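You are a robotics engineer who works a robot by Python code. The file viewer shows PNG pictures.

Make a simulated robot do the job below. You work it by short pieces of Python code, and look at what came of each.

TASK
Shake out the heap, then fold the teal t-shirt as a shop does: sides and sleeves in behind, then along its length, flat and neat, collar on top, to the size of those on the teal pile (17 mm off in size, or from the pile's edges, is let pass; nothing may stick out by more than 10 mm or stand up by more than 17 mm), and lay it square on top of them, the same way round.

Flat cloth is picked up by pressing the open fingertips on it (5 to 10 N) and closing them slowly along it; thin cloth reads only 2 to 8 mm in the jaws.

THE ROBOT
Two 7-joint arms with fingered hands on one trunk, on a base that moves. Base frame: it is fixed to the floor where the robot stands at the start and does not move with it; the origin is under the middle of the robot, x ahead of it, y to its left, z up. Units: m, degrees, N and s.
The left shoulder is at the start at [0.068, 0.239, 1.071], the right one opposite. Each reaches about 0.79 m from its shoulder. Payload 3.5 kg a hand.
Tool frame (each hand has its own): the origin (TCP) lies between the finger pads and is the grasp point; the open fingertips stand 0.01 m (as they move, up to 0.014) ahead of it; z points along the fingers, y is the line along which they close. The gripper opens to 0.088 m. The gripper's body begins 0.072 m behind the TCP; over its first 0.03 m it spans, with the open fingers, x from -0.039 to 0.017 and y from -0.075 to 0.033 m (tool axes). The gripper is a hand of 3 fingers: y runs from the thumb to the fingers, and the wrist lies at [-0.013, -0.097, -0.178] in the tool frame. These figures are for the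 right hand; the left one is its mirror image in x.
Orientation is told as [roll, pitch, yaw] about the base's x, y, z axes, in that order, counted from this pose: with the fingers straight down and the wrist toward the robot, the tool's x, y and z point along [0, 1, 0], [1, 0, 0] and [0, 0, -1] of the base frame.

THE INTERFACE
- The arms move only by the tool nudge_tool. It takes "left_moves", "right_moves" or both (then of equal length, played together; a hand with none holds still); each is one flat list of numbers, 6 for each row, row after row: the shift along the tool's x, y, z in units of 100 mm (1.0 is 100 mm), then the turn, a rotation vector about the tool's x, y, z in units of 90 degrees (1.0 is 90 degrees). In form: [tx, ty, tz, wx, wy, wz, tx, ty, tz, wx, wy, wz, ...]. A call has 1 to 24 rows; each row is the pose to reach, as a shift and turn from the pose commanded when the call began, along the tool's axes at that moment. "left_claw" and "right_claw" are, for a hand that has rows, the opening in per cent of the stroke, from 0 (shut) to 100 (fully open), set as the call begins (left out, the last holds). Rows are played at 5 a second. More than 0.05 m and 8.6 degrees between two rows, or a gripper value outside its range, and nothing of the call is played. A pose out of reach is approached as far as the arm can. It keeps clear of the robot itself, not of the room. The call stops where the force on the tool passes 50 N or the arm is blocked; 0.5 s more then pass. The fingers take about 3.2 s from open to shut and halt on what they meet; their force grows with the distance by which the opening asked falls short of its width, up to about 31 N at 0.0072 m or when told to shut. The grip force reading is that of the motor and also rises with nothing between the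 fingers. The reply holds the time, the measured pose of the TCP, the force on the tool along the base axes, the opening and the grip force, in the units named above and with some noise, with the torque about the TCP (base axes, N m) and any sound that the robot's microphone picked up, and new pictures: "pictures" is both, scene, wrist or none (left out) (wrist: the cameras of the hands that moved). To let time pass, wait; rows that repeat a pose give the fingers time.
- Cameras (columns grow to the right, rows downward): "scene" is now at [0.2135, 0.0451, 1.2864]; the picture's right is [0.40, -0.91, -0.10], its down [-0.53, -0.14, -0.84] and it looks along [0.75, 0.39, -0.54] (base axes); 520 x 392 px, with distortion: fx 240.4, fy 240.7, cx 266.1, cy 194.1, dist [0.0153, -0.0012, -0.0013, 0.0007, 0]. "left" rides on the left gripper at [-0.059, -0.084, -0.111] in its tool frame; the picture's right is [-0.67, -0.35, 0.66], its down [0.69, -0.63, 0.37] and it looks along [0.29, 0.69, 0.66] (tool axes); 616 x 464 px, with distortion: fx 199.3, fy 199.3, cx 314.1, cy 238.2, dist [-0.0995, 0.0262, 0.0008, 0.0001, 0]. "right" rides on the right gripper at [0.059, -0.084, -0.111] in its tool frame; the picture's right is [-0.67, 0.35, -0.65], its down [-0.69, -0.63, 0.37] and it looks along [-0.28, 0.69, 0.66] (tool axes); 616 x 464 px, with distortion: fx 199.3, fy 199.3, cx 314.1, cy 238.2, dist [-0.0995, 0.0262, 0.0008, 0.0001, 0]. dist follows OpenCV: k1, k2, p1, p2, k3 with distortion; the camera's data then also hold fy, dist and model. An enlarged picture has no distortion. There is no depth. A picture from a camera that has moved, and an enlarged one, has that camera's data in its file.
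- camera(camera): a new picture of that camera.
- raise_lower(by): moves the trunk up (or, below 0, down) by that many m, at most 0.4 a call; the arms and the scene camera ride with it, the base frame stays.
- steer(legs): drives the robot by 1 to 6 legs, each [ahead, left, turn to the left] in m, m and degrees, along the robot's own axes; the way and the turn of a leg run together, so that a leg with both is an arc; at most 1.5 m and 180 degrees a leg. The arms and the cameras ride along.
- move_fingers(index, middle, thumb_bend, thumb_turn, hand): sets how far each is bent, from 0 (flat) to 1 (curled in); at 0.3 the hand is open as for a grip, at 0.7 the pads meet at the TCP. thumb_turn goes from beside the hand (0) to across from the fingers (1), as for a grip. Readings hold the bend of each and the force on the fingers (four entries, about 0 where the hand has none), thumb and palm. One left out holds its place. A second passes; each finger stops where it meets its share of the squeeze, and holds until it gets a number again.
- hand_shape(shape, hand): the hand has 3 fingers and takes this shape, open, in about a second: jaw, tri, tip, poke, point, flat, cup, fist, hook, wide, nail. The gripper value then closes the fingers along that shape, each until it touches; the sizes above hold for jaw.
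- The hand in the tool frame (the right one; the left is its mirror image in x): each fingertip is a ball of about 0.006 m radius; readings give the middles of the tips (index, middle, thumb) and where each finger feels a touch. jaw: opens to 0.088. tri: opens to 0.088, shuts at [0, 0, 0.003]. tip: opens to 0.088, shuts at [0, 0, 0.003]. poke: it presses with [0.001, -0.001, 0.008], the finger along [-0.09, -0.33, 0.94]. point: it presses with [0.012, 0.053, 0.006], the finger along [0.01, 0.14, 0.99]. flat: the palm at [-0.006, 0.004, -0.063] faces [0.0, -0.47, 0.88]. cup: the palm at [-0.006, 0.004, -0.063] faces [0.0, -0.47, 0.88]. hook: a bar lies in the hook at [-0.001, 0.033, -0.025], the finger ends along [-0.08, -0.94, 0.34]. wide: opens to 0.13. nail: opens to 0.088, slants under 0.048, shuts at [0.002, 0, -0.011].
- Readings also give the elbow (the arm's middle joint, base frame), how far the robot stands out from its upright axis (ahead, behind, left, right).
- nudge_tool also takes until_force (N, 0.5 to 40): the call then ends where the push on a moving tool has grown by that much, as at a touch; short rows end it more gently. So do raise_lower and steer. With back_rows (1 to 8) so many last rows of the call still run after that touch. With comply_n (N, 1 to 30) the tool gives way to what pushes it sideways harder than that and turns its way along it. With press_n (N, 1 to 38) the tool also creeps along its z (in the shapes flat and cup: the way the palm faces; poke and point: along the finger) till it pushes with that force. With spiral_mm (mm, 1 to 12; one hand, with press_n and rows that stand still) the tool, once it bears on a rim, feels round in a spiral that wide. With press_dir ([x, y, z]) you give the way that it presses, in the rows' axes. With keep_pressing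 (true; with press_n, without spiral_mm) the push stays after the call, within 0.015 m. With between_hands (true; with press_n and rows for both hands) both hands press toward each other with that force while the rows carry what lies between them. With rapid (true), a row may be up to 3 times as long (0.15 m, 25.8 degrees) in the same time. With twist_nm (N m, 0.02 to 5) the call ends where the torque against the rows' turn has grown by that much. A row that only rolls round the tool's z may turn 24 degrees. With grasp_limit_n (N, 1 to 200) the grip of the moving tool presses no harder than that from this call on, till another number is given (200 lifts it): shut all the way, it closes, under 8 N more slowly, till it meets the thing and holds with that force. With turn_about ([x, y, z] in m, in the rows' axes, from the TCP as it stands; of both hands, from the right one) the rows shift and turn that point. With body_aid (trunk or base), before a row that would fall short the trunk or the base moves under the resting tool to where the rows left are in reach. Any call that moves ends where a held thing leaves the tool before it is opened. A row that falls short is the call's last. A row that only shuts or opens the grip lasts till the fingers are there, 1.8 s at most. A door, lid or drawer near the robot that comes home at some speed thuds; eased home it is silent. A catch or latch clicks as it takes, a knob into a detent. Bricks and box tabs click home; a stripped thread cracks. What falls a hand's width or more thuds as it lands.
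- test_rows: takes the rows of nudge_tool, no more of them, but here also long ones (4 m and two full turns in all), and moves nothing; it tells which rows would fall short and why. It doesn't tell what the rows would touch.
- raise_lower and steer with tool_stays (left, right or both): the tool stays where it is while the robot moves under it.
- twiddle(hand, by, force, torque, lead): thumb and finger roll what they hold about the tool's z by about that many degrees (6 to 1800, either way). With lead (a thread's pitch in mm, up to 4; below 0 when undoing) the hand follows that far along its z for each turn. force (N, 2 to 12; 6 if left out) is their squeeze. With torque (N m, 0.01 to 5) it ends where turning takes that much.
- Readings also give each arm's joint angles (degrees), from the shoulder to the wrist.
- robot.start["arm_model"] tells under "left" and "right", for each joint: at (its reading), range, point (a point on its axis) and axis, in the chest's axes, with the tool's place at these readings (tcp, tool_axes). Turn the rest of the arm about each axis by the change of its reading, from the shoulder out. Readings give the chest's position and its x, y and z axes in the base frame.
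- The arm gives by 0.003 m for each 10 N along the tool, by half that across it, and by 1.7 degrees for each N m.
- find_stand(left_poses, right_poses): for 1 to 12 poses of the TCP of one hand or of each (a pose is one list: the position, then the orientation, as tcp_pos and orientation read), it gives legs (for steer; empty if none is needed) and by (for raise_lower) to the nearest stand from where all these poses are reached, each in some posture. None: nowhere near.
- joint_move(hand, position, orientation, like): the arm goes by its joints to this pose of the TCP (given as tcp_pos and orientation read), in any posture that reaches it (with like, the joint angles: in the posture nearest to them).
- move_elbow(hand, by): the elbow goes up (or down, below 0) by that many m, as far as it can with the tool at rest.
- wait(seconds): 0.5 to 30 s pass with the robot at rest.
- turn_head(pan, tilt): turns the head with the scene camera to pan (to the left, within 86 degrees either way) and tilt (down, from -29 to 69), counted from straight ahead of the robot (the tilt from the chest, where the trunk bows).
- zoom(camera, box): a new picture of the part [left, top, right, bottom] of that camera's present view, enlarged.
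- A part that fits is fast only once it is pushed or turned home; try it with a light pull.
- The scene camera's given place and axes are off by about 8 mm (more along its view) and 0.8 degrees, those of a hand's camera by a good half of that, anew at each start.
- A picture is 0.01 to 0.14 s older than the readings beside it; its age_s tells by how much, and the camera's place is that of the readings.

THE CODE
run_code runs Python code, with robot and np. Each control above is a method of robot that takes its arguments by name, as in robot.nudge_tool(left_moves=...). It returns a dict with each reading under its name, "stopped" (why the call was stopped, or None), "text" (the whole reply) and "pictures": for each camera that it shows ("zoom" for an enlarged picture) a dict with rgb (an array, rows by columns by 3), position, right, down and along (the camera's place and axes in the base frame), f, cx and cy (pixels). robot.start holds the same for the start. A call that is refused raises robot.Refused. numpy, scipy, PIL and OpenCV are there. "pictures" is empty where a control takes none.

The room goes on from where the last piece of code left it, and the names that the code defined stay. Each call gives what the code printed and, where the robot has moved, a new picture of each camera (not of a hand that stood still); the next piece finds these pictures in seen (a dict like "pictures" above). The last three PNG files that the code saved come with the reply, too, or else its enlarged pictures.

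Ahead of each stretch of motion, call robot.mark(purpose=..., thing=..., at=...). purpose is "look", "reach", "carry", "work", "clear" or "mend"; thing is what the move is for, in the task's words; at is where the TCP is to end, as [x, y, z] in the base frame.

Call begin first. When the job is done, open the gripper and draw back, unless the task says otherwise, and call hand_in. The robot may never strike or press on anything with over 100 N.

Request:
begin()

```text
The code runs in /workdir/runs/start0.
clock: 0.0
left_tcp_pos: [0.3215, 0.4596, 1.0274]
left_orientation: [-0.1, 0.0, -0.1]
left_force: [0.0, 0.0, 0.0]
left_torque: [0.0, 0.0, 0.0]
left_grip_width: 0.0877
left_grip_force: 0.1
left_shape: jaw
left_bend: [0.3, 0.3, 0.3, 0.97]
left_finger forces: [0.1, 0.0, 0.0, 0.0, 0.0, 0.1]
left_fingertips: [[-0.0045, 0.049, 0.0016], [0.0088, 0.0499, 0.0029], [0.0001, -0.0504, 0.0011]]
left_joint angles: [-42.6, 74.4, 85.1, 128.0, 126.8, -96.7, 46.4]
left_elbow: [-0.026, 0.526, 1.074]
right_tcp_pos: [0.3366, 0.0649, 1.0766]
right_orientation: [-0.1, 0.1, 0.0]
right_force: [0.0, 0.0, 0.0]
right_torque: [0.0, 0.0, 0.0]
right_grip_width: 0.0876
right_grip_force: 0.1
right_shape: jaw
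right_bend: [0.3, 0.3, 0.3, 0.97]
right_finger forces: [0.0, 0.0, 0.0, 0.0, 0.0, 0.0]
right_fingertips: [[0.0056, 0.0488, 0.0021], [-0.0096, 0.0496, 0.003], [0.0006, -0.0505, 0.0012]]
right_joint angles: [143.6, 35.0, -74.2, 118.1, -120.4, 113.7, -102.7]
right_elbow: [0.323, -0.221, 1.298]
trunk travel left (down, up): [-0.154, 0.301]
robot x, y, heading: [0.001, 0.0012, 0.1]
stands out: [0.4, 0.23, 0.59, 0.3]
chest position: [0.0437, 0.002, 1.0715]
chest axes: [[0.9712, -0.0004, -0.2381], [0.0, 1.0, -0.0019], [0.2381, 0.0018, 0.9712]]
head pan, tilt: [24.5, 20.1]
at 0 s; pictures: scene, right, left
```

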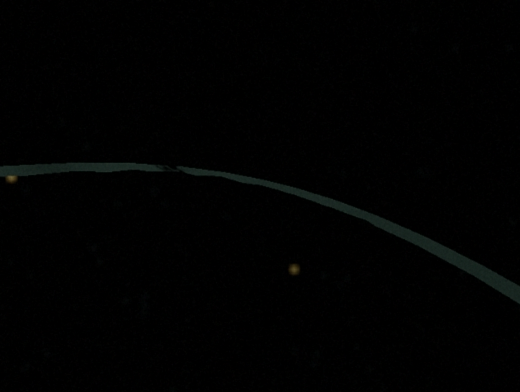

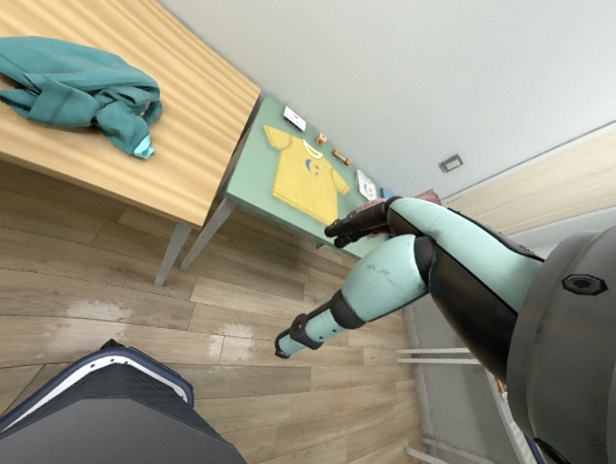

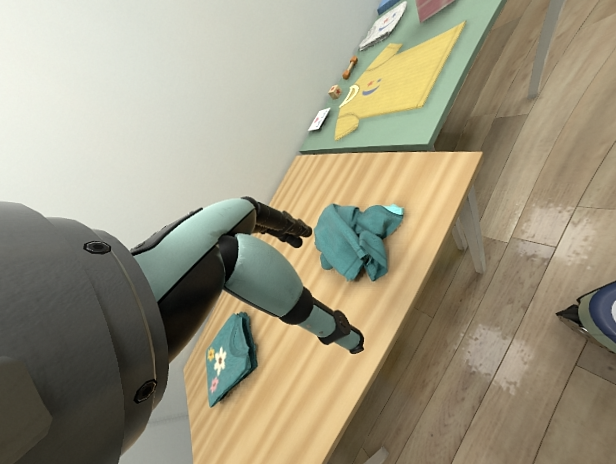

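```python
import json, time
s=robot.start
for k,v in s.items():
    if k=='pictures':
        for c,p in v.items():
            print(c,{kk:(vv if kk!='rgb' else vv.shape) for kk,vv in p.items()})
    elif k!='text': print(k,v)
print([m for m in dir(robot) if not m.startswith('_')])
```

```text
stopped None
clock 0.0
left_tcp_pos [0.3215, 0.4596, 1.0274]
left_orientation [-0.1, 0.0, -0.1]
left_force [0.0, 0.0, 0.0]
left_torque [0.0, 0.0, 0.0]
left_grip_width 0.0877
left_grip_force 0.1
left_shape jaw
left_bend [0.3, 0.3, 0.3, 0.97]
left_finger forces [0.1, 0.0, 0.0, 0.0, 0.0, 0.1]
left_fingertips [[-0.0045, 0.049, 0.0016], [0.0088, 0.0499, 0.0029], [0.0001, -0.0504, 0.0011]]
left_joint angles [-42.6, 74.4, 85.1, 128.0, 126.8, -96.7, 46.4]
left_elbow [-0.026, 0.526, 1.074]
right_tcp_pos [0.3366, 0.0649, 1.0766]
right_orientation [-0.1, 0.1, 0.0]
right_force [0.0, 0.0, 0.0]
right_torque [0.0, 0.0, 0.0]
right_grip_width 0.0876
right_grip_force 0.1
right_shape jaw
right_bend [0.3, 0.3, 0.3, 0.97]
right_finger forces [0.0, 0.0, 0.0, 0.0, 0.0, 0.0]
right_fingertips [[0.0056, 0.0488, 0.0021], [-0.0096, 0.0496, 0.003], [0.0006, -0.0505, 0.0012]]
right_joint angles [143.6, 35.0, -74.2, 118.1, -120.4, 113.7, -102.7]
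right_elbow [0.323, -0.221, 1.298]
trunk travel left (down, up) [-0.154, 0.301]
robot x, y, heading [0.001, 0.0012, 0.1]
stands out [0.4, 0.23, 0.59, 0.3]
chest position [0.0437, 0.002, 1.0715]
chest axes [[0.9712, -0.0004, -0.2381], [0.0, 1.0, -0.0019], [0.2381, 0.0018, 0.9712]]
head pan, tilt [24.5, 20.1]
scene {'position': array([0.2135, 0.0451, 1.2864]), 'right': array([ 0.4033, -0.9099, -0.0972]), 'down': array([-0.5266, -0.1439, -0.8378]), 'along': array([ 0.7484,  0.3891, -0.5372]), 'f': 240.4, 'cx': 266.1, 'cy': 194.1, 'fy': 240.7, 'dist': array([ 0.0153, -0.0012, -0.0013,  0.0007,  0.    ]), 'model': 'radial', 'age_s': 0.047, 'rgb': (392, 520, 3)}
right {'position': array([0.2523, 0.124 , 1.188 ]), 'right': array([ 0.3513, -0.6684,  0.6556]), 'down': array([-0.6308, -0.6864, -0.3619]), 'along': array([ 0.692 , -0.2863, -0.6627]), 'f': 199.3, 'cx': 314.1, 'cy': 238.2, 'fy': 199.3, 'dist': array([-0.0995,  0.0262,  0.0008,  0.0001,  0.    ]), 'model': 'radial', 'age_s': 0.027, 'rgb': (464, 616, 3)}
left {'position': array([0.2374, 0.4005, 1.1376]), 'right': array([-0.3508, -0.671 , -0.6532]), 'down': array([-0.6293,  0.6855, -0.3662]), 'along': array([ 0.6934,  0.2826, -0.6628]), 'f': 199.3, 'cx': 314.1, 'cy': 238.2, 'fy': 199.3, 'dist': array([-0.0995,  0.0262,  0.0008,  0.0001,  0.    ]), 'model': 'radial', 'age_s': 0.03, 'rgb': (464, 616, 3)}
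arm_model {'left': {'at': [-42.61, 74.41, 85.07, 127.98, 126.77, -96.7, 46.41], 'range': [[-66.0, 170.0], [-23.0, 147.0], [-147.0, 147.0], [2.0, 144.0], [-164.0, 164.0], [-164.0, 164.0], [-172.0, 172.0]], 'point': [[0.0372, 0.171, 0.0011], [0.0237, 0.2368, 0.0062], [-0.0094, 0.32, -0.0057], [-0.0686, 0.5243, -0.0133], [0.0002, 0.5248, 0.0535], [0.1404, 0.4681, 0.1757], [0.1831, 0.4682, 0.141]], 'axis': [[0.0011, -0.9548, -0.2973], [0.7373, 0.2016, -0.6447], [0.3667, -0.921, 0.1314], [0.6858, 0.1722, -0.7071], [-0.7212, 0.2914, -0.6285], [-0.7841, -0.5961, -0.1725], [-0.7759, -0.0011, 0.6309]], 'slides': [False, False, False, False, False, False, False], 'tcp': [0.2771, 0.4557, 0.0263], 'tool_axes': [[0.0006, 1.0, 0.0025], [0.9708, -0.0012, 0.2399], [0.2399, 0.0023, -0.9708]]}, 'right': {'at': [143.59, 35.03, -74.18, 118.1, -120.35, 113.72, -102.72], 'range': [[-66.0, 170.0], [-23.0, 147.0], [-147.0, 147.0], [2.0, 144.0], [-164.0, 164.0], [-164.0, 164.0], [-172.0, 172.0]], 'point': [[0.0374, -0.175, 0.0004], [0.0491, -0.2318, 0.0347], [0.1, -0.2379, 0.1091], [0.2174, -0.2235, 0.2859], [0.2033, -0.1287, 0.282], [0.144, 0.0477, 0.2259], [0.1866, 0.0478, 0.1911]], 'axis': [[-0.0003, -0.9559, 0.2938], [0.8061, -0.174, -0.5656], [0.5632, -0.0676, 0.8236], [-0.8251, -0.1005, 0.556], [-0.3051, 0.9075, -0.2888], [-0.1469, 0.193, -0.9701], [0.7747, 0.0024, -0.6324]], 'slides': [False, False, False, False, False, False, False], 'tcp': [0.2804, 0.0609, 0.0763], 'tool_axes': [[-0.001, 1.0, 0.0026], [0.9712, 0.0004, 0.2381], [0.2381, 0.0028, -0.9712]]}}
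['Refused', 'start']
at 0 s; pictures: none, as the robot has not moved
```

```python
import numpy as np, cv2
from PIL import Image
from scipy.spatial.transform import Rotation as Rot
np.set_printoptions(precision=4,suppress=True,linewidth=160)
def ray(p,uv):
    uv=np.array(uv,float).reshape(-1,1,2)
    K=np.array([[p['f'],0,p['cx']],[0,p.get('fy',p['f']),p['cy']],[0,0,1]])
    d=np.array(p.get('dist',np.zeros(5)),float) if p.get('dist') is not None else np.zeros(5)
    n=cv2.undistortPointsIter(uv,K,d,None,None,(cv2.TERM_CRITERIA_COUNT|cv2.TERM_CRITERIA_EPS,100,1e-9)).reshape(-1,2)
    r=n[:,0:1]*np.array(p['right'])+n[:,1:2]*np.array(p['down'])+np.array(p['along'])
    return r/np.linalg.norm(r,axis=1,keepdims=True)
def onz(p,uv,z):
    r=ray(p,uv); o=np.array(p['position'])
    t=(z-o[2])/r[:,2]
    return o+r*t[:,None]
def proj(p,P):
    P=np.array(P,float).reshape(-1,3)-np.array(p['position'])
    x=P@np.array(p['right']);y=P@np.array(p['down']);z=P@np.array(p['along'])
    x=x/z;y=y/z
    d=np.array(p['dist'],float) if p.get('dist') is not None else np.zeros(5)
    r2=x*x+y*y
    k=1+d[0]*r2+d[1]*r2**2+d[4]*r2**3
    xd=x*k+2*d[2]*x*y+d[3]*(r2+2*x*x); yd=y*k+d[2]*(r2+2*y*y)+2*d[3]*x*y
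    uv=np.stack([p['f']*xd+p['cx'],p.get('fy',p['f'])*yd+p['cy']],1)
    uv[z<=0.01]=-1e4
    return uv
def tri(*obs):
    A=np.zeros((3,3));b=np.zeros(3);L=[]
    for p,uv in obs:
        r=ray(p,uv)[0];o=np.array(p['position']);M=np.eye(3)-np.outer(r,r);A+=M;b+=M@o;L.append((M,o))
    X=np.linalg.solve(A,b)
    return X,[float(np.linalg.norm(M@(X-o))) for M,o in L]
def save(a,name,sc=1):
    im=Image.fromarray(np.asarray(a).astype(np.uint8))
    if sc!=1: im=im.resize((int(im.width*sc),int(im.height*sc)),Image.LANCZOS)
    im.save(name)
def ortho(p,z,x0,x1,y0,y1,res=0.001,grid=0.05):
    # top view: up = +x, left=+y
    xs=np.arange(x1,x0,-res);ys=np.arange(y1,y0,-res)
    X,Y=np.meshgrid(xs,ys,indexing='ij')
    uv=proj(p,np.stack([X.ravel(),Y.ravel(),np.full(X.size,z)],1)).astype(np.float32)
    im=cv2.remap(np.ascontiguousarray(p['rgb']),uv[:,0].reshape(X.shape),uv[:,1].reshape(X.shape),cv2.INTER_CUBIC)
    if grid:
        ov=im.copy()
        for gx in np.arange(np.ceil(x0/grid)*grid,x1,grid):
            r=int(round((x1-gx)/res));cv2.line(ov,(0,r),(im.shape[1],r),(255,255,255),1)
        for gy in np.arange(np.ceil(y0/grid)*grid,y1,grid):
            c=int(round((y1-gy)/res));cv2.line(ov,(c,0),(c,im.shape[0]),(255,255,255),1)
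        im=cv2.addWeighted(ov,0.25,im,0.75,0)
        for gx in np.arange(np.ceil(x0/grid)*grid,x1,grid):
            r=int(round((x1-gx)/res));cv2.putText(im,'%.2f'%gx,(1,r-2),cv2.FONT_HERSHEY_SIMPLEX,0.38,(255,0,0),1,cv2.LINE_AA)
        for gy in np.arange(np.ceil(y0/grid)*grid,y1,grid):
            c=int(round((y1-gy)/res));cv2.putText(im,'%.2f'%gy,(c-14,im.shape[0]-3),cv2.FONT_HERSHEY_SIMPLEX,0.38,(255,0,0),1,cv2.LINE_AA)
    return im
L0=robot.start['pictures']['left'];R0=robot.start['pictures']['right']
print('table corner',tri((L0,(482,152)),(R0,(202,229))))
print('far corner',tri((L0,(297,154)),(R0,(261,88))))
print('tag',tri((L0,(396,210)),(R0,(143,148))))
z1=robot.zoom(camera='left',box=[290,180,430,300])
z2=robot.zoom(camera='left',box=[170,300,300,420])
z3=robot.zoom(camera='right',box=[0,20,190,180])
print({k:v for k,v in z1['pictures']['zoom'].items() if k!='rgb'}, z1['pictures']['zoom']['rgb'].shape)
```

```text
table corner (array([0.4647, 0.1791, 0.768 ]), [0.0001635957073042439, 0.00016359570730411027])
far corner (array([1.0096, 0.4369, 0.7965]), [0.0059445474531199865, 0.00594454745311962])
tag (array([0.4886, 0.3632, 0.7966]), [0.004192427934443619, 0.004192427934443513])
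{'position': array([0.2374, 0.4005, 1.1376]), 'right': array([-0.3508, -0.671 , -0.6532]), 'down': array([-0.6293,  0.6855, -0.3662]), 'along': array([ 0.6934,  0.2826, -0.6628]), 'f': 736.4, 'cx': 129.8, 'cy': 224.2, 'age_s': 0.03} (462, 616, 3)
at 0 s; pictures: 002_zoom.png, 003_zoom.png, 004_zoom.png
```

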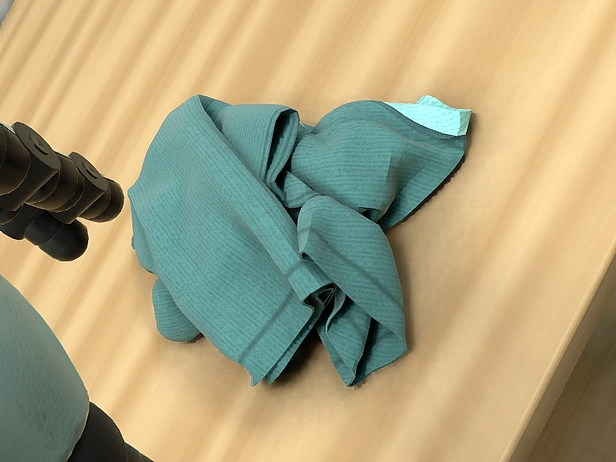

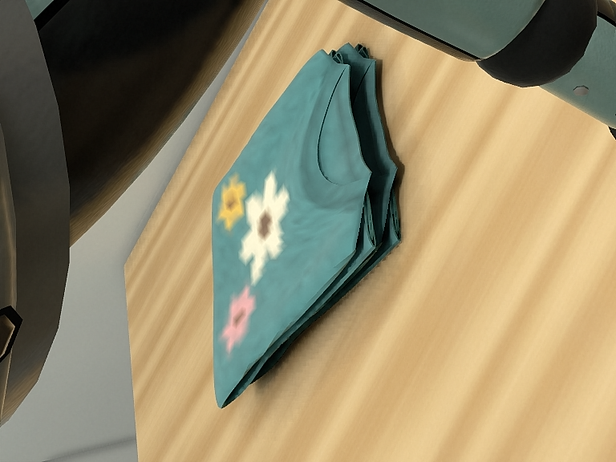

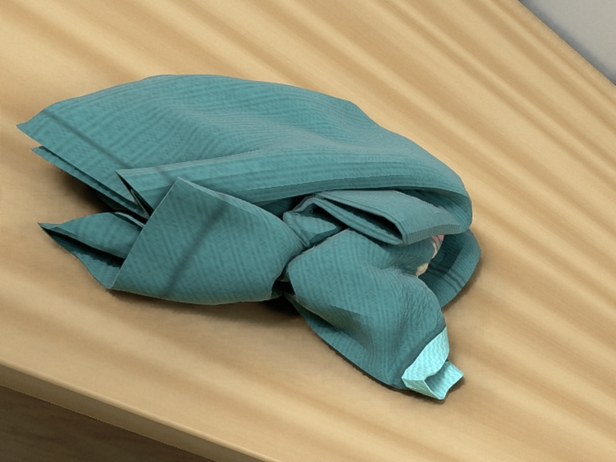

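```python
save(ortho(L0,0.77,0.2,1.3,-0.2,1.6,res=0.002,grid=0.1),'a.png')
save(ortho(R0,0.77,0.2,1.3,-0.6,1.2,res=0.002,grid=0.1),'b.png')
```

```text
at 0 s; pictures: a.png, b.png
```

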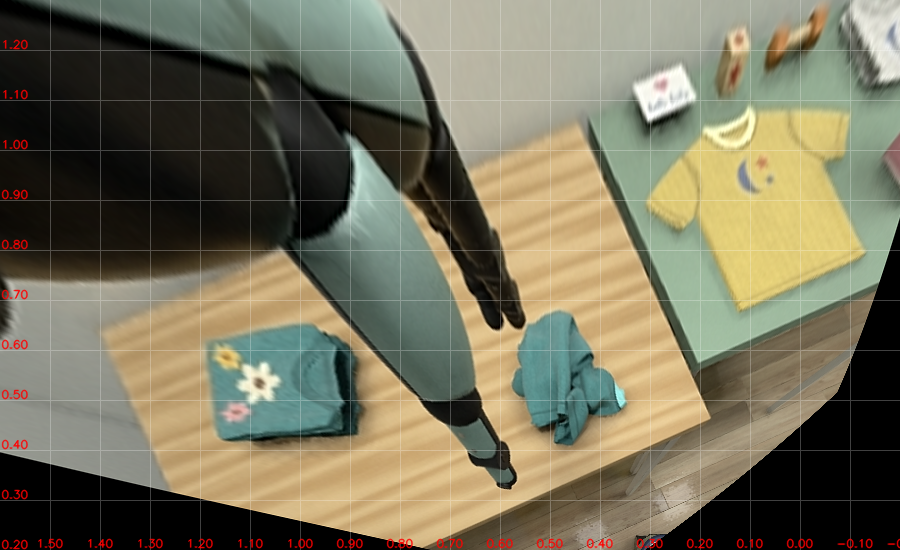

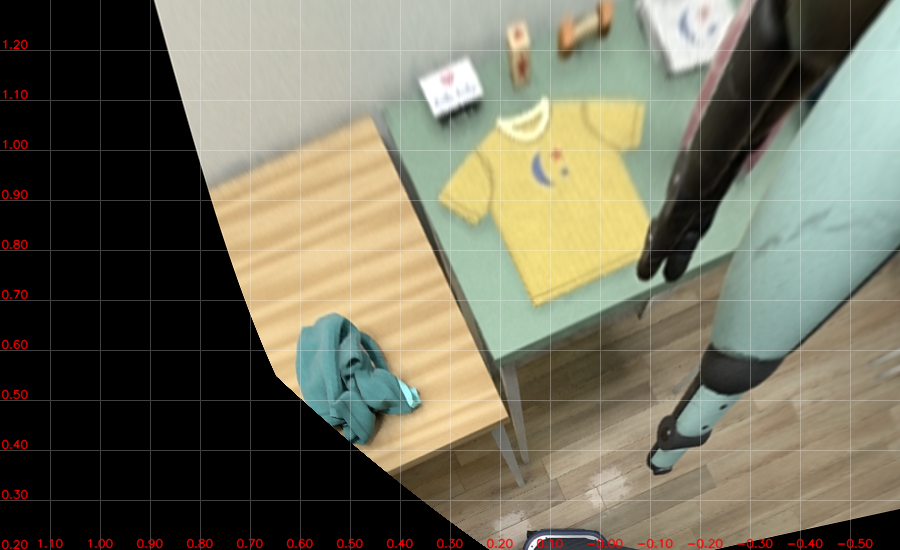

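```python
from scipy.optimize import least_squares
AM=robot.start['arm_model']
R0tool=np.array([[0,1,0],[1,0,0],[0,0,-1]],float).T
def rpy2R(o): return Rot.from_euler('xyz',o,degrees=True).as_matrix()@R0tool
def R2rpy(R): return Rot.from_matrix(R@R0tool.T).as_euler('xyz',degrees=True)
def fk_chest(h,q):
    m=AM[h];R=np.eye(3);t=np.zeros(3);pts=[]
    for i in range(7):
        a=np.array(m['axis'][i]);a=a/np.linalg.norm(a);p=np.array(m['point'][i])
        pts.append(R@p+t)
        Ri=Rot.from_rotvec(a*np.radians(q[i]-m['at'][i])).as_matrix()
        t=R@(p-Ri@p)+t;R=R@Ri
    return R@np.array(m['tcp'])+t,R@np.array(m['tool_axes']).T,np.array(pts)
def fk(h,q,st):
    C=np.array(st['chest axes']).T;c=np.array(st['chest position'])
    p,R,pts=fk_chest(h,q)
    return C@p+c,C@R,pts@C.T+c
def ik(h,P,R,st,q0,w=0.002):
    rg=np.array(AM[h]['range']);q0=np.clip(np.array(q0,float),rg[:,0]+1,rg[:,1]-1)
    def f(q):
        p,Rr,_=fk(h,q,st)
        return np.r_[(p-P)*10,Rot.from_matrix(Rr@R.T).as_rotvec(),w*np.radians(q-q0)]
    r=least_squares(f,q0,bounds=(rg[:,0],rg[:,1]),x_scale=50)
    e=f(r.x)
    return r.x,np.linalg.norm(e[:3])/10,np.degrees(np.linalg.norm(e[3:6]))
S=robot.start
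for h in('left','right'):
    p,R,pts=fk(h,S[h+'_joint angles'],S);print(h,p,R2rpy(R));print(pts)
qL=np.array(S['left_joint angles']);qRm=qL*np.array([1,1,-1,1,-1,-1,-1])
p,R,pts=fk('right',qRm,S);print(p,R2rpy(R),pts)
for y in(-0.1,-0.2,-0.3,-0.4):
    print(y,ik('right',np.array([0.35,y,1.0]),rpy2R([0,0,0]),S,S['right_joint angles']),ik('right',np.array([0.35,y,1.0]),rpy2R([0,0,0]),S,qRm))
print('base front',onz(R0,[(110,342),(190,385),(75,360)],0.1))
```

```text
left [0.319  0.4575 1.0303] [ 0.02   -0.1327 -0.0986]
[[ 0.0801  0.173   1.0634]
 [ 0.0682  0.2388  1.0714]
 [ 0.0332  0.322   1.0676]
 [-0.0261  0.5263  1.0739]
 [ 0.0566  0.5269  1.1224]
 [ 0.2218  0.4703  1.2079]
 [ 0.255   0.4703  1.1641]]
right [0.3343 0.0631 1.0787] [ 0.0563 -0.0521  0.0472]
[[ 0.0801 -0.173   1.0633]
 [ 0.0996 -0.2298  1.094 ]
 [ 0.1668 -0.2357  1.1541]
 [ 0.3229 -0.2209  1.2978]
 [ 0.3083 -0.1261  1.2972]
 [ 0.2373  0.0502  1.2564]
 [ 0.2704  0.0502  1.2125]]
[-0.332  -0.2084  0.9832] [-108.0499  -43.7552 -130.1211] [[ 0.0801 -0.173   1.0633]
 [ 0.0682 -0.2389  1.0713]
 [ 0.0332 -0.3221  1.0675]
 [-0.0681 -0.507   1.0396]
 [-0.1162 -0.4477  0.9815]
 [-0.1739 -0.2891  0.8851]
 [-0.2151 -0.2733  0.9178]]
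-0.1 (array([  99.1512,   51.3187,  -46.5727,  144.    , -164.    ,  157.5289, -140.5839]), np.float64(0.004250887645760417), np.float64(4.961631455685674)) (array([ 100.2267,   52.3536,  -47.7705,  144.    ,  149.0752, -153.0215,  172.    ]), np.float64(0.004387937112578671), np.float64(5.002235005738258))
-0.2 (array([ 170.    ,   85.6978, -134.6856,  144.    , -102.3556,   75.3728, -123.6594]), np.float64(0.01131505815753234), np.float64(12.9761323569011)) (array([ 33.2493, 147.    , -15.945 , 144.    , -25.6601,  23.1027, 172.    ]), np.float64(0.010076410756669258), np.float64(26.893138720306432))
-0.3 (array([ 170.    ,  126.2993, -131.6763,  144.    , -121.3953,  101.2533, -161.251 ]), np.float64(0.0077082125636838885), np.float64(8.880478171457812)) (array([ 52.5469, 147.    , -41.1139, 141.4669, -47.239 ,  34.3193, 172.    ]), np.float64(0.006130315832951469), np.float64(17.123613512452422))
-0.4 (array([ 108.6317,  140.8622,  -83.7001,  140.7518, -102.9926,   69.5479, -172.    ]), np.float64(2.0445032814436865e-06), np.float64(0.003131770054872858)) (array([ 73.468 , 147.    , -61.6375, 140.0181, 121.0435, -45.3196,  32.7645]), np.float64(2.457083113504081e-06), np.float64(0.0010032560891901226))
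base front [[ 0.2085  0.1745  0.1   ]
 [ 0.2155 -0.1747  0.1   ]
 [ 0.1325  0.2076  0.1   ]]
at 0 s; pictures: none, as the robot has not moved
```

```python
import itertools
pl,Rl,ptl=fk('left',qL,S)
Mi=np.diag([1,-1,1.])
best=[]
for sg in itertools.product([1,-1],repeat=5):
    q=qL*np.r_[1,1,sg];p,R,pts=fk('right',q,S)
    best.append((np.linalg.norm(p-Mi@pl)+np.abs(R2rpy(R)).sum()/100,sg))
print(sorted(best)[:2])
rng=np.random.default_rng(0)
def ik_all(h,P,R,st,n=25):
    rg=np.array(AM[h]['range']);out=[]
    for i in range(n):
        q0=rng.uniform(rg[:,0],rg[:,1]);q,e,a=ik(h,np.array(P),R,st,q0)
        if e<1e-3 and a<0.3: out.append((min((q-rg[:,0]).min(),(rg[:,1]-q).min()),q,fk(h,q,st)[2][3]))
    return sorted(out,key=lambda t:-t[0])
for P in([0.45,0.15,0.80],[0.55,0.2,0.8],[0.45,0.3,1.0]):
    print(P)
    for m,q,e in ik_all('left',P,rpy2R([0,0,0]),S,14)[:6]: print('  ',round(m),q.round(),e)
```

```text
[(np.float64(0.002699824920051622), (1, 1, 1, 1, 1)), (np.float64(1.1179983512968783), (1, -1, -1, -1, -1))]
[0.45, 0.15, 0.8]
   9 [  69.   63.  -69.  135.   66. -103.  122.] [0.3102 0.4454 1.0062]
   0 [  22.  -23.    1.  133.   19. -123.   31.] [0.1389 0.1145 0.7924]
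[0.55, 0.2, 0.8]
   31 [  37.   20.   -6.  113.   52. -119.   62.] [0.2416 0.3139 0.8117]
   20 [  38.   -3.   10.  113.   35. -121.   39.] [0.23   0.2044 0.7969]
   2 [  44.  -21.   27.  114.   17. -114.   16.] [0.2303 0.1175 0.8234]
   0 [ 45. -23.  29. 114. 121. 113. 119.] [0.2309 0.1076 0.829 ]
   0 [ 130.   50. -147.  114.   44.  -38.  138.] [0.3564 0.3276 1.2227]
[0.45, 0.3, 1.0]
   10 [ 83. 107. -53. 134. 105. -80.  80.] [0.1528 0.5185 1.169 ]
   9 [ 95. 107. -66. 135. 104. -79.  80.] [0.1517 0.5176 1.173 ]
   3 [131. -20. 104. 135.  72. 113.  56.] [0.3193 0.0287 1.1503]
   0 [ 17. 147.  -5. 130. 112. -32.  61.] [0.1179 0.4062 1.3137]
   0 [ 100.  -19.   70.  135.   14. -164.   -0.] [0.3525 0.0695 1.0248]
   0 [  17.  147.   -5.  130.  -84.   32. -135.] [0.1179 0.4062 1.3137]
at 0 s; pictures: none, as the robot has not moved
```

```python
TH=np.radians(24.5)
U=np.array([np.cos(TH),np.sin(TH),0]);V=np.array([-np.sin(TH),np.cos(TH),0]);Z=np.array([0,0,1.])
RT=np.stack([U,V,Z],1)   # table frame -> base
def B(p): return np.array(p,float)@RT.T
def T(p): return np.array(p,float)@RT
def leg_to(st,uv,hd=24.5):
    x,y,h=st['robot x, y, heading'];P=B([uv[0],uv[1],0])
    d=np.array([P[0]-x,P[1]-y]);c,s_=np.cos(np.radians(h)),np.sin(np.radians(h))
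    d=np.array([c*d[0]+s_*d[1],-s_*d[0]+c*d[1]]);th=np.radians(hd-h)
    if abs(th)>1e-3:
        Vm=np.array([[np.sin(th),-(1-np.cos(th))],[1-np.cos(th),np.sin(th)]])/th
        d=np.linalg.solve(Vm,d)
    return [float(d[0]),float(d[1]),float(hd-h)]
def show(r):
    print('t',r.get('clock'),'stopped',r.get('stopped'))
    for h in('left','right'):
        if h+'_tcp_pos' in r:
            Rr=RT.T@rpy2R(r[h+'_orientation'])
            print(h,'T',T(r[h+'_tcp_pos']),'rpyT',R2rpy(Rr).round(1),'F',T(r[h+'_force']).round(1),'w',r[h+'_grip_width'],'gf',r[h+'_grip_force'],'ff',r.get(h+'_finger forces'),'q',r[h+'_joint angles'],'elbowT',T(r[h+'_elbow']).round(2))
    if 'chest position' in r: print('chestT',T(r['chest position']),'tilt',np.degrees(np.arccos(r['chest axes'][2][2])).round(1),'travel',r['trunk travel left (down, up)'],'base',r['robot x, y, heading'])
robot.mark(purpose='reach',thing='teal t-shirt heap',at=[float(x) for x in B([0.62,0.15,1.0])])
r=robot.raise_lower(by=0.2);print(r['text'])
st=r
```

```text
clock: 3.0
left_tcp_pos: [0.3218, 0.4598, 1.2263]
left_orientation: [-0.1, -0.1, -0.1]
left_force: [-1.2, 0.9, -0.8]
left_torque: [-0.02, -0.02, 0.08]
left_grip_width: 0.0877
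left_grip_force: 0.0
left_shape: jaw
left_bend: [0.3, 0.3, 0.3, 0.97]
left_finger forces: [0.1, 0.0, 0.0, 0.0, 0.1, 0.1]
left_fingertips: [[-0.0045, 0.049, 0.0016], [0.0088, 0.0499, 0.0029], [0.0001, -0.0504, 0.0011]]
left_joint angles: [-41.4, 86.8, 64.4, 120.9, 117.6, -88.1, 45.8]
left_elbow: [-0.038, 0.538, 1.306]
right_tcp_pos: [0.3372, 0.0652, 1.2755]
right_orientation: [-0.1, 0.0, 0.0]
right_force: [1.8, 1.1, 1.3]
right_torque: [-0.04, 0.32, -0.15]
right_grip_width: 0.0877
right_grip_force: 0.1
right_shape: jaw
right_bend: [0.3, 0.3, 0.3, 0.97]
right_finger forces: [0.0, 0.0, 0.2, 0.1, 0.1, 0.0]
right_fingertips: [[0.0056, 0.0488, 0.0021], [-0.0096, 0.0496, 0.003], [0.0006, -0.0505, 0.0012]]
right_joint angles: [137.3, 34.8, -89.1, 112.1, -110.8, 91.9, -101.6]
right_elbow: [0.24, -0.227, 1.533]
trunk travel left (down, up): [-0.354, 0.101]
robot x, y, heading: [0.001, 0.0012, 0.1]
stands out: [0.4, 0.23, 0.6, 0.3]
chest position: [-0.0199, 0.0026, 1.2792]
chest axes: [[0.9996, -0.0001, -0.0296], [0.0, 1.0, -0.002], [0.0296, 0.002, 0.9996]]
head pan, tilt: [24.5, 20.1]
at 3 s; pictures: scene, right, left
```

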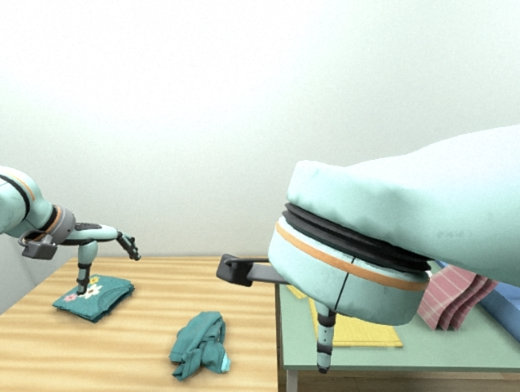

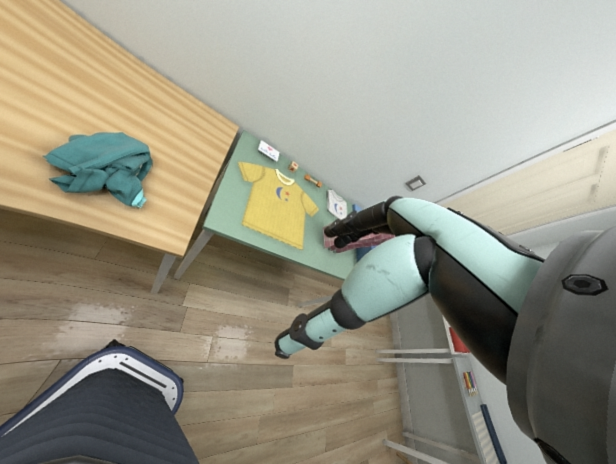

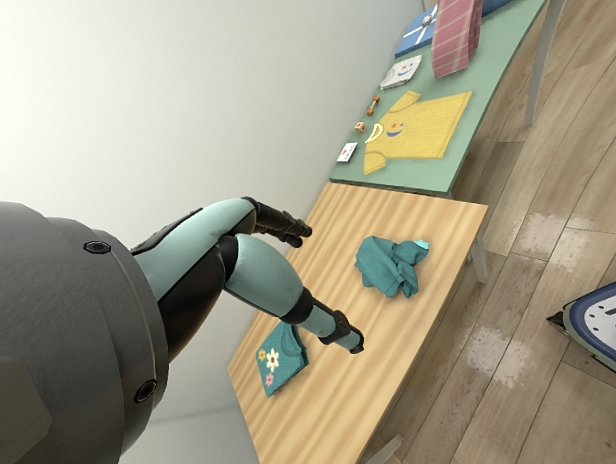

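```python
def toT(p):
    q=dict(p)
    for k in('position','right','down','along'): q[k]=T(p[k])
    return q
S1={k:toT(v) for k,v in seen.items()}
L0t=toT(L0);R0t=toT(R0)
print(S1['scene']['position'],S1['scene']['along'])
print('corner',tri((L0t,(482,152)),(R0t,(202,229)),(S1['left'],(488,206)),(S1['right'],(185,256))))
save(ortho(S1['left'],0.77,0.35,1.25,-0.2,1.2,res=0.0015,grid=0.1),'a.png')
save(ortho(S1['scene'],0.77,0.35,1.25,-0.2,1.2,res=0.0015,grid=0.1),'b.png')
for P in([0.42,0.2,1.05],[0.45,0.1,0.8],[0.55,0.2,0.8],[0.35,0.2,0.8]):
    print(P)
    for m,q,e in ik_all('left',P,rpy2R([0,0,0]),st,14)[:5]: print('  ',round(m),q.round(),e)
```

```text
[ 0.111  -0.0002  1.5249] [ 0.9294  0.0042 -0.3689]
corner (array([ 0.4985, -0.0303,  0.7656]), [0.001264126294714367, 0.0005366270810819762, 0.0036732272119606862, 0.003953351659094167])
[0.42, 0.2, 1.05]
   15 [  21.   -6.    4.  129.   47. -142.   52.] [0.1429 0.2002 1.0044]
   14 [ 23.  23. -12. 129. 144. 137. 158.] [0.161  0.3449 1.0307]
   13 [ 49.  65. -53. 131.  71. -99. 104.] [0.2082 0.4759 1.2178]
   13 [ 109.   66. -124.  131.   57.  -61.  126.] [0.2486 0.4197 1.4127]
   13 [ 79.  72. -88. 131.  66. -79. 113.] [0.23   0.4678 1.3218]
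[0.45, 0.1, 0.8]
   33 [ 15.  10. -32.  87.  13. -74.  61.] [0.1153 0.2732 0.9932]
   0 [  7. -23.   4.  87.  -6. -62.  17.] [0.0672 0.1235 1.0041]
   0 [  7. -23.   4.  87.  -6. -62.  17.] [0.0672 0.1235 1.0041]
   0 [  7. -15.  -6.  87. 142.  66. 172.] [0.0702 0.1611 0.9914]
   0 [  7. -23.   4.  87. 140.  62. 163.] [0.0672 0.1235 1.0041]
[0.55, 0.2, 0.8]
   53 [ 38.  30. -51.  67.  35. -54.  65.] [0.2205 0.3503 1.0754]
   51 [ 35.  28. -45.  66.  33. -55.  60.] [0.2124 0.3433 1.0648]
   29 [ 25.   6.  -5.  66.  17. -61.  28.] [0.1715 0.2552 1.0156]
   5 [  71.   34. -117.   67. -159.   33.  -82.] [0.31   0.3277 1.1988]
   5 [  75.   32. -125.   67. -159.   31.  -74.] [0.3171 0.3151 1.2093]
[0.35, 0.2, 0.8]
   33 [ 45.  53. -97. 111.  20. -73. 127.] [0.2103 0.4411 1.1468]
   30 [-12.   7. -14. 109.  15. -69.  33.] [-0.0286  0.2691  0.981 ]
   27 [-13.   4. -12. 109.  14. -69.  29.] [-0.0309  0.256   0.9804]
   27 [  62.   48. -118.  111.   21.  -73.  145.] [0.2651 0.4074 1.1888]
   13 [-14. -10.  -2. 109.  13. -67.  12.] [-0.0331  0.1883  0.985 ]
at 3 s; pictures: a.png, b.png
```

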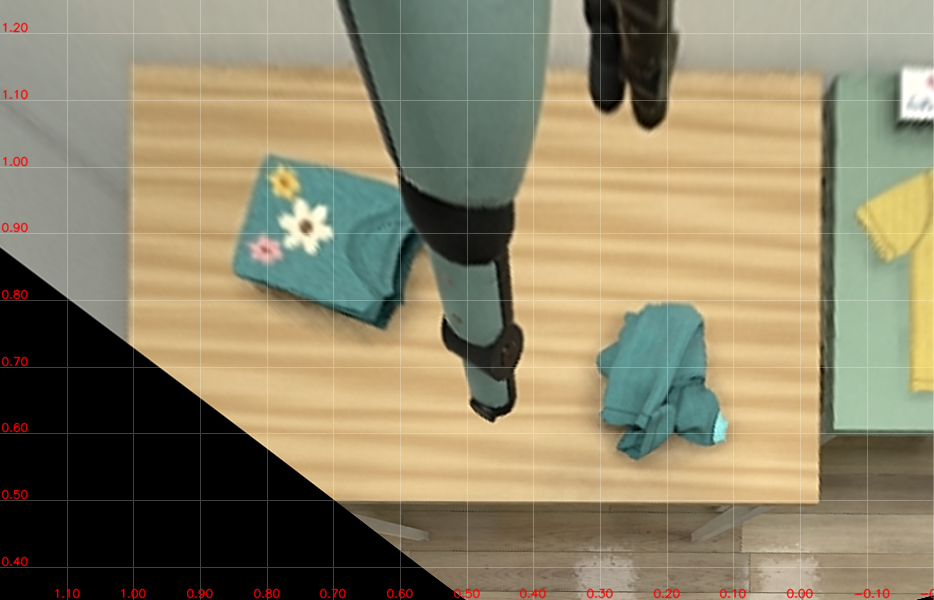

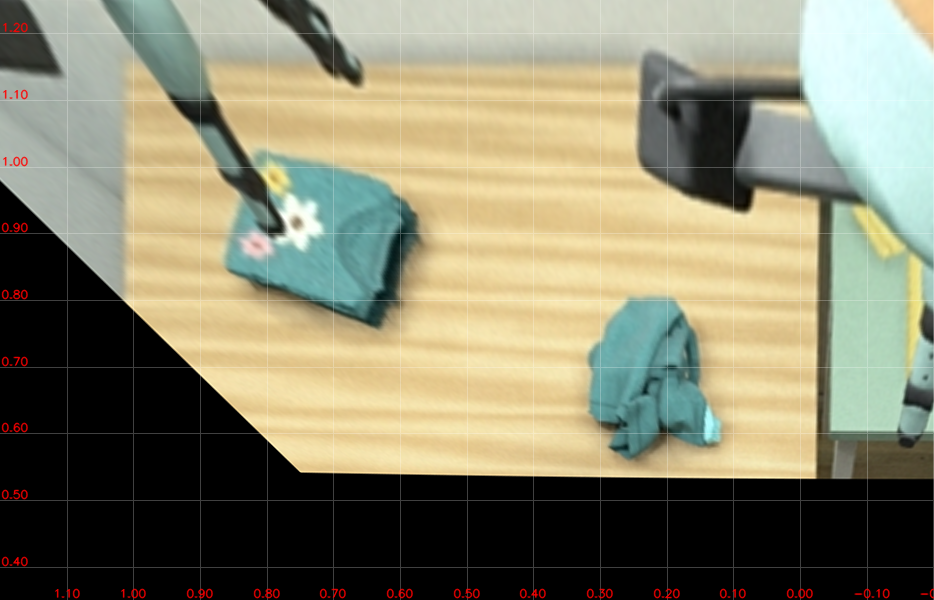

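```python
lg=leg_to(st,(0.21,0.28));print(lg)
r=robot.steer(legs=[lg]);show(r);st=r
def RTpose(rpy): return RT@rpy2R(rpy)
P=B([0.63,0.02,1.0]);R=RTpose([0,0,0])
for m,q,e in ik_all('right',P,R,st,14)[:8]: print('  ',round(m),q.round(),T(e))
```

```text
[0.14595412378141895, 0.3195041125225488, 24.4]
t 5.9 stopped None
left T [0.5235 0.7509 1.2266] rpyT [-0.2 -0.2  0.4] F [-0.6 -0.6 -0.6] w 0.0877 gf 0.0 ff [0.0, 0.0, 0.1, 0.0, 0.0, 0.1] q [-41.4, 86.8, 64.6, 120.9, 117.7, -88.2, 45.9] elbowT [0.16 0.82 1.31]
right T [0.5425 0.3565 1.2763] rpyT [-0.2  0.   0.5] F [0.5 0.4 1.3] w 0.0877 gf 0.0 ff [0.0, 0.0, 0.0, 0.0, 0.0, 0.0] q [137.4, 34.9, -89.1, 112.1, -110.7, 91.9, -101.7] elbowT [0.45 0.06 1.53]
chestT [0.1861 0.2908 1.2792] tilt 1.6 travel [-0.354, 0.101] base [0.0665, 0.3458, 25.1]
   19 [  11.   19.    2.  125.   56. -119.   53.] [ 0.3107 -0.0483  1.0046]
   19 [  13.    5.   10.  125.   50. -124.   41.] [0.3156 0.0217 0.9906]
   18 [ 20.  59. -26. 126.  62. -93.  78.] [ 0.3337 -0.1944  1.132 ]
   18 [ 27.  68. -37. 126.  61. -85.  84.] [ 0.3475 -0.212   1.1789]
   18 [ 29.  70. -40. 126.  61. -83.  86.] [ 0.351  -0.2146  1.1899]
   17 [  88.   79. -114.  127.   47.  -56.  112.] [ 0.4159 -0.1898  1.3509]
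   1 [  85.   80. -109.  127. -163.   58. -100.] [ 0.4119 -0.1943  1.3427]
   0 [113. -23. 147. 126. 125.  77.  57.] [0.4741 0.2543 1.3121]
at 6 s; pictures: scene, right, left
```

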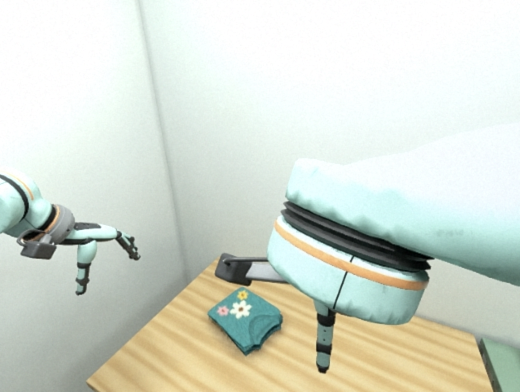

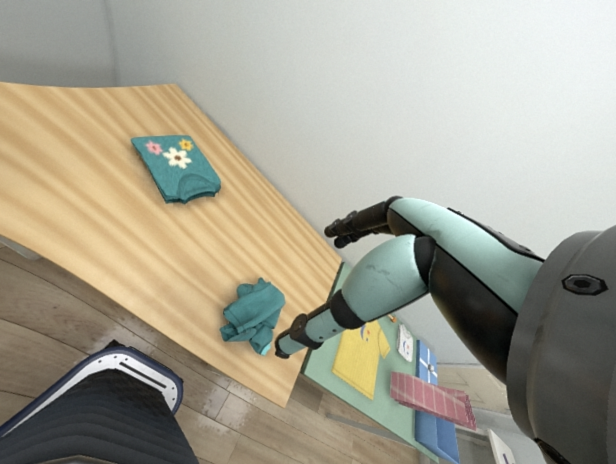

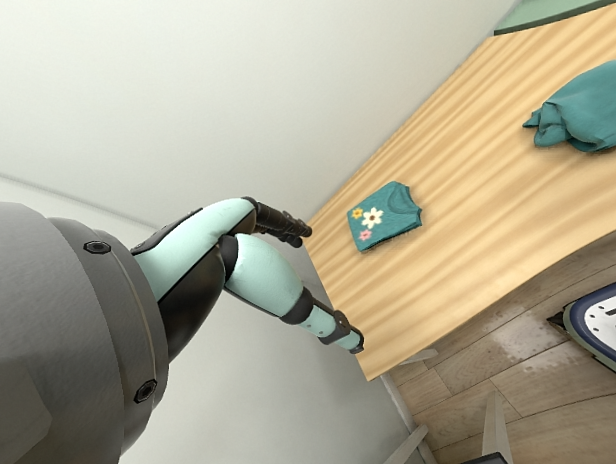

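```python
def zoomT(cam,box):
    return toT(robot.zoom(camera=cam,box=[int(b) for b in box])['pictures']['zoom'])
def cam(c): return toT(robot.camera(camera=c)['pictures'][c])
pileL=zoomT('left',[330,165,440,265]);pileR=zoomT('right',[120,120,235,215]);pileS=zoomT('scene',[195,275,295,365])
robot.mark(purpose='reach',thing='teal t-shirt heap',at=[float(x) for x in B([0.62,0.03,0.98])])
r=robot.joint_move(hand='right',position=[float(x) for x in B([0.62,0.03,0.98])],orientation=[0,0,24.5],like=[20,50,-25,120,55,-90,75]);show(r)
r=robot.turn_head(pan=0,tilt=55);st=r
save(pileL['rgb'],'a.png');save(pileR['rgb'],'b.png');save(pileS['rgb'],'c.png')
```

```text
t 9.9 stopped None
left T [0.5229 0.7487 1.2274] rpyT [-0.1 -0.2  0.4] F [-3.1  0.5  0.6] w 0.0877 gf 0.1 ff [0.0, 0.0, 0.0, 0.0, 0.0, 0.0] q [-41.4, 86.7, 64.5, 120.7, 117.7, -88.2, 45.6] elbowT [0.16 0.82 1.3 ]
right T [0.6196 0.0302 0.9802] rpyT [-0.  -0.2  0. ] F [1.5 0.5 1.7] w 0.0879 gf 0.0 ff [0.0, 0.1, 0.0, 0.0, 0.1, 0.0] q [15.0, 52.2, -23.5, 126.7, 57.5, -96.2, 76.8] elbowT [ 0.32 -0.18  1.1 ]
chestT [0.1853 0.2873 1.2788] tilt 1.6 travel [-0.354, 0.101] base [0.0665, 0.3457, 25.1]
at 11 s; pictures: scene, right, a.png, b.png, c.png
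```

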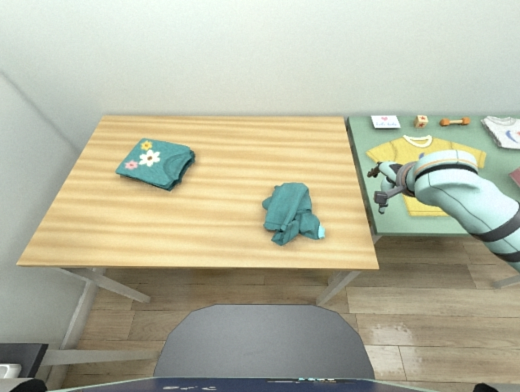

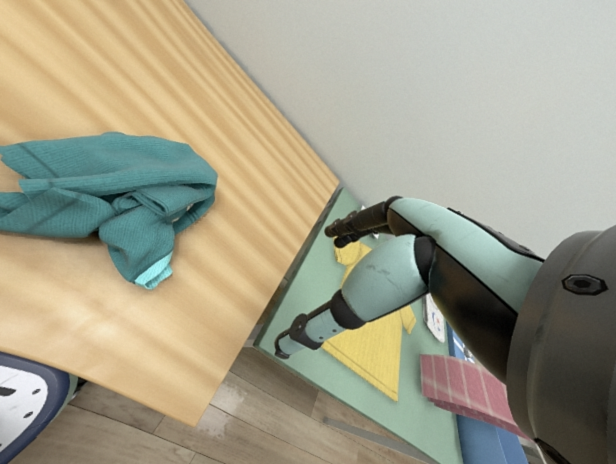

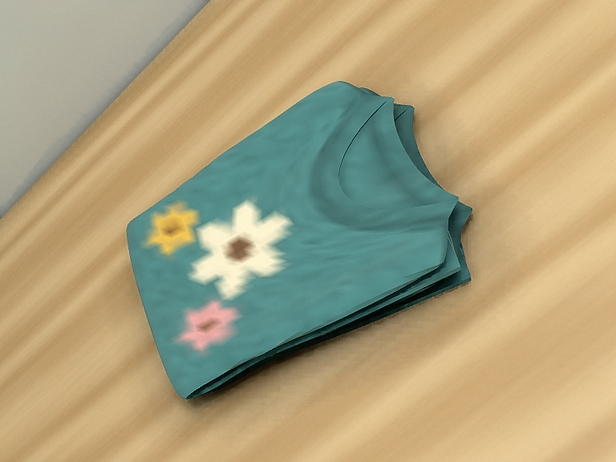

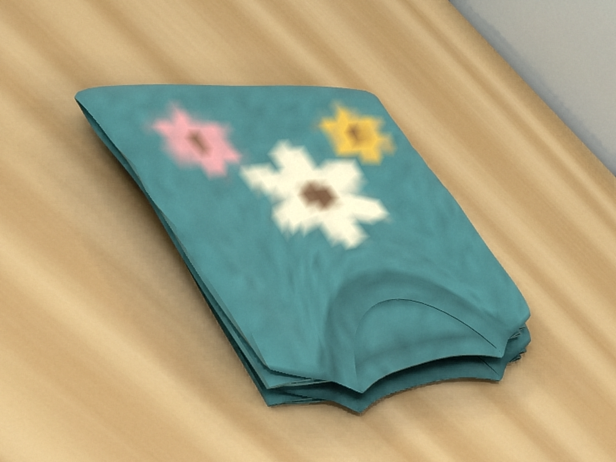

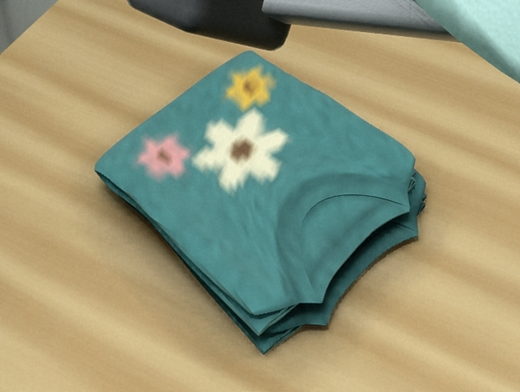

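```python
pp={'A':[(187,398),(76,96),(95,168)],'B':[(128,223),(374,94),(253,51)],'C':[(445,262),(268,370),(254,315)],'D':[(340,82),(529,315),(415,160)],'E':[(458,197),(362,392),(322,303)],'F':[(392,98),(502,357),(409,211)],'Eb':[(472,208),(360,415),(328,326)],'Cb':[(471,280),(269,406),(264,353)],'fl':[(238,247),(318,194),(241,149)]}
PILE={}
for k,v in pp.items():
    X,e=tri((pileL,v[0]),(pileR,v[1]),(pileS,v[2]));PILE[k]=X;print(k,X,np.round(e,4))
print(np.linalg.norm(PILE['A']-PILE['B']),np.linalg.norm(PILE['C']-PILE['D']),np.linalg.norm(PILE['A']-PILE['C']),np.linalg.norm(PILE['B']-PILE['D']),np.linalg.norm(PILE['E']-PILE['F']))
hS=zoomT('scene',[250,175,340,255]);hR=zoomT('right',[70,160,230,300]);pileS2=zoomT('scene',[105,125,205,200])
```

```text
A [0.7949 0.8002 0.8181] [0.003  0.0043 0.0016]
B [0.9628 0.7529 0.8158] [0.0031 0.0044 0.0018]
C [0.7452 0.6225 0.8135] [0.0014 0.0042 0.003 ]
D [0.9166 0.5711 0.8111] [0.0034 0.0054 0.002 ]
E [0.7792 0.5866 0.8053] [0.0016 0.005  0.0035]
F [0.8765 0.5589 0.8039] [0.0022 0.005  0.0029]
Eb [0.7799 0.5824 0.7821] [0.0009 0.0038 0.0031]
Cb [0.7452 0.6163 0.7774] [0.002  0.0045 0.0027]
fl [0.8625 0.7035 0.8169] [0.0019 0.004  0.0022]
0.17449066615166384 0.17899948786470718 0.18457136717618083 0.18763840158055983 0.10114727497813226
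at 11 s; pictures: 015_zoom.png, 016_zoom.png, 017_zoom.png
```

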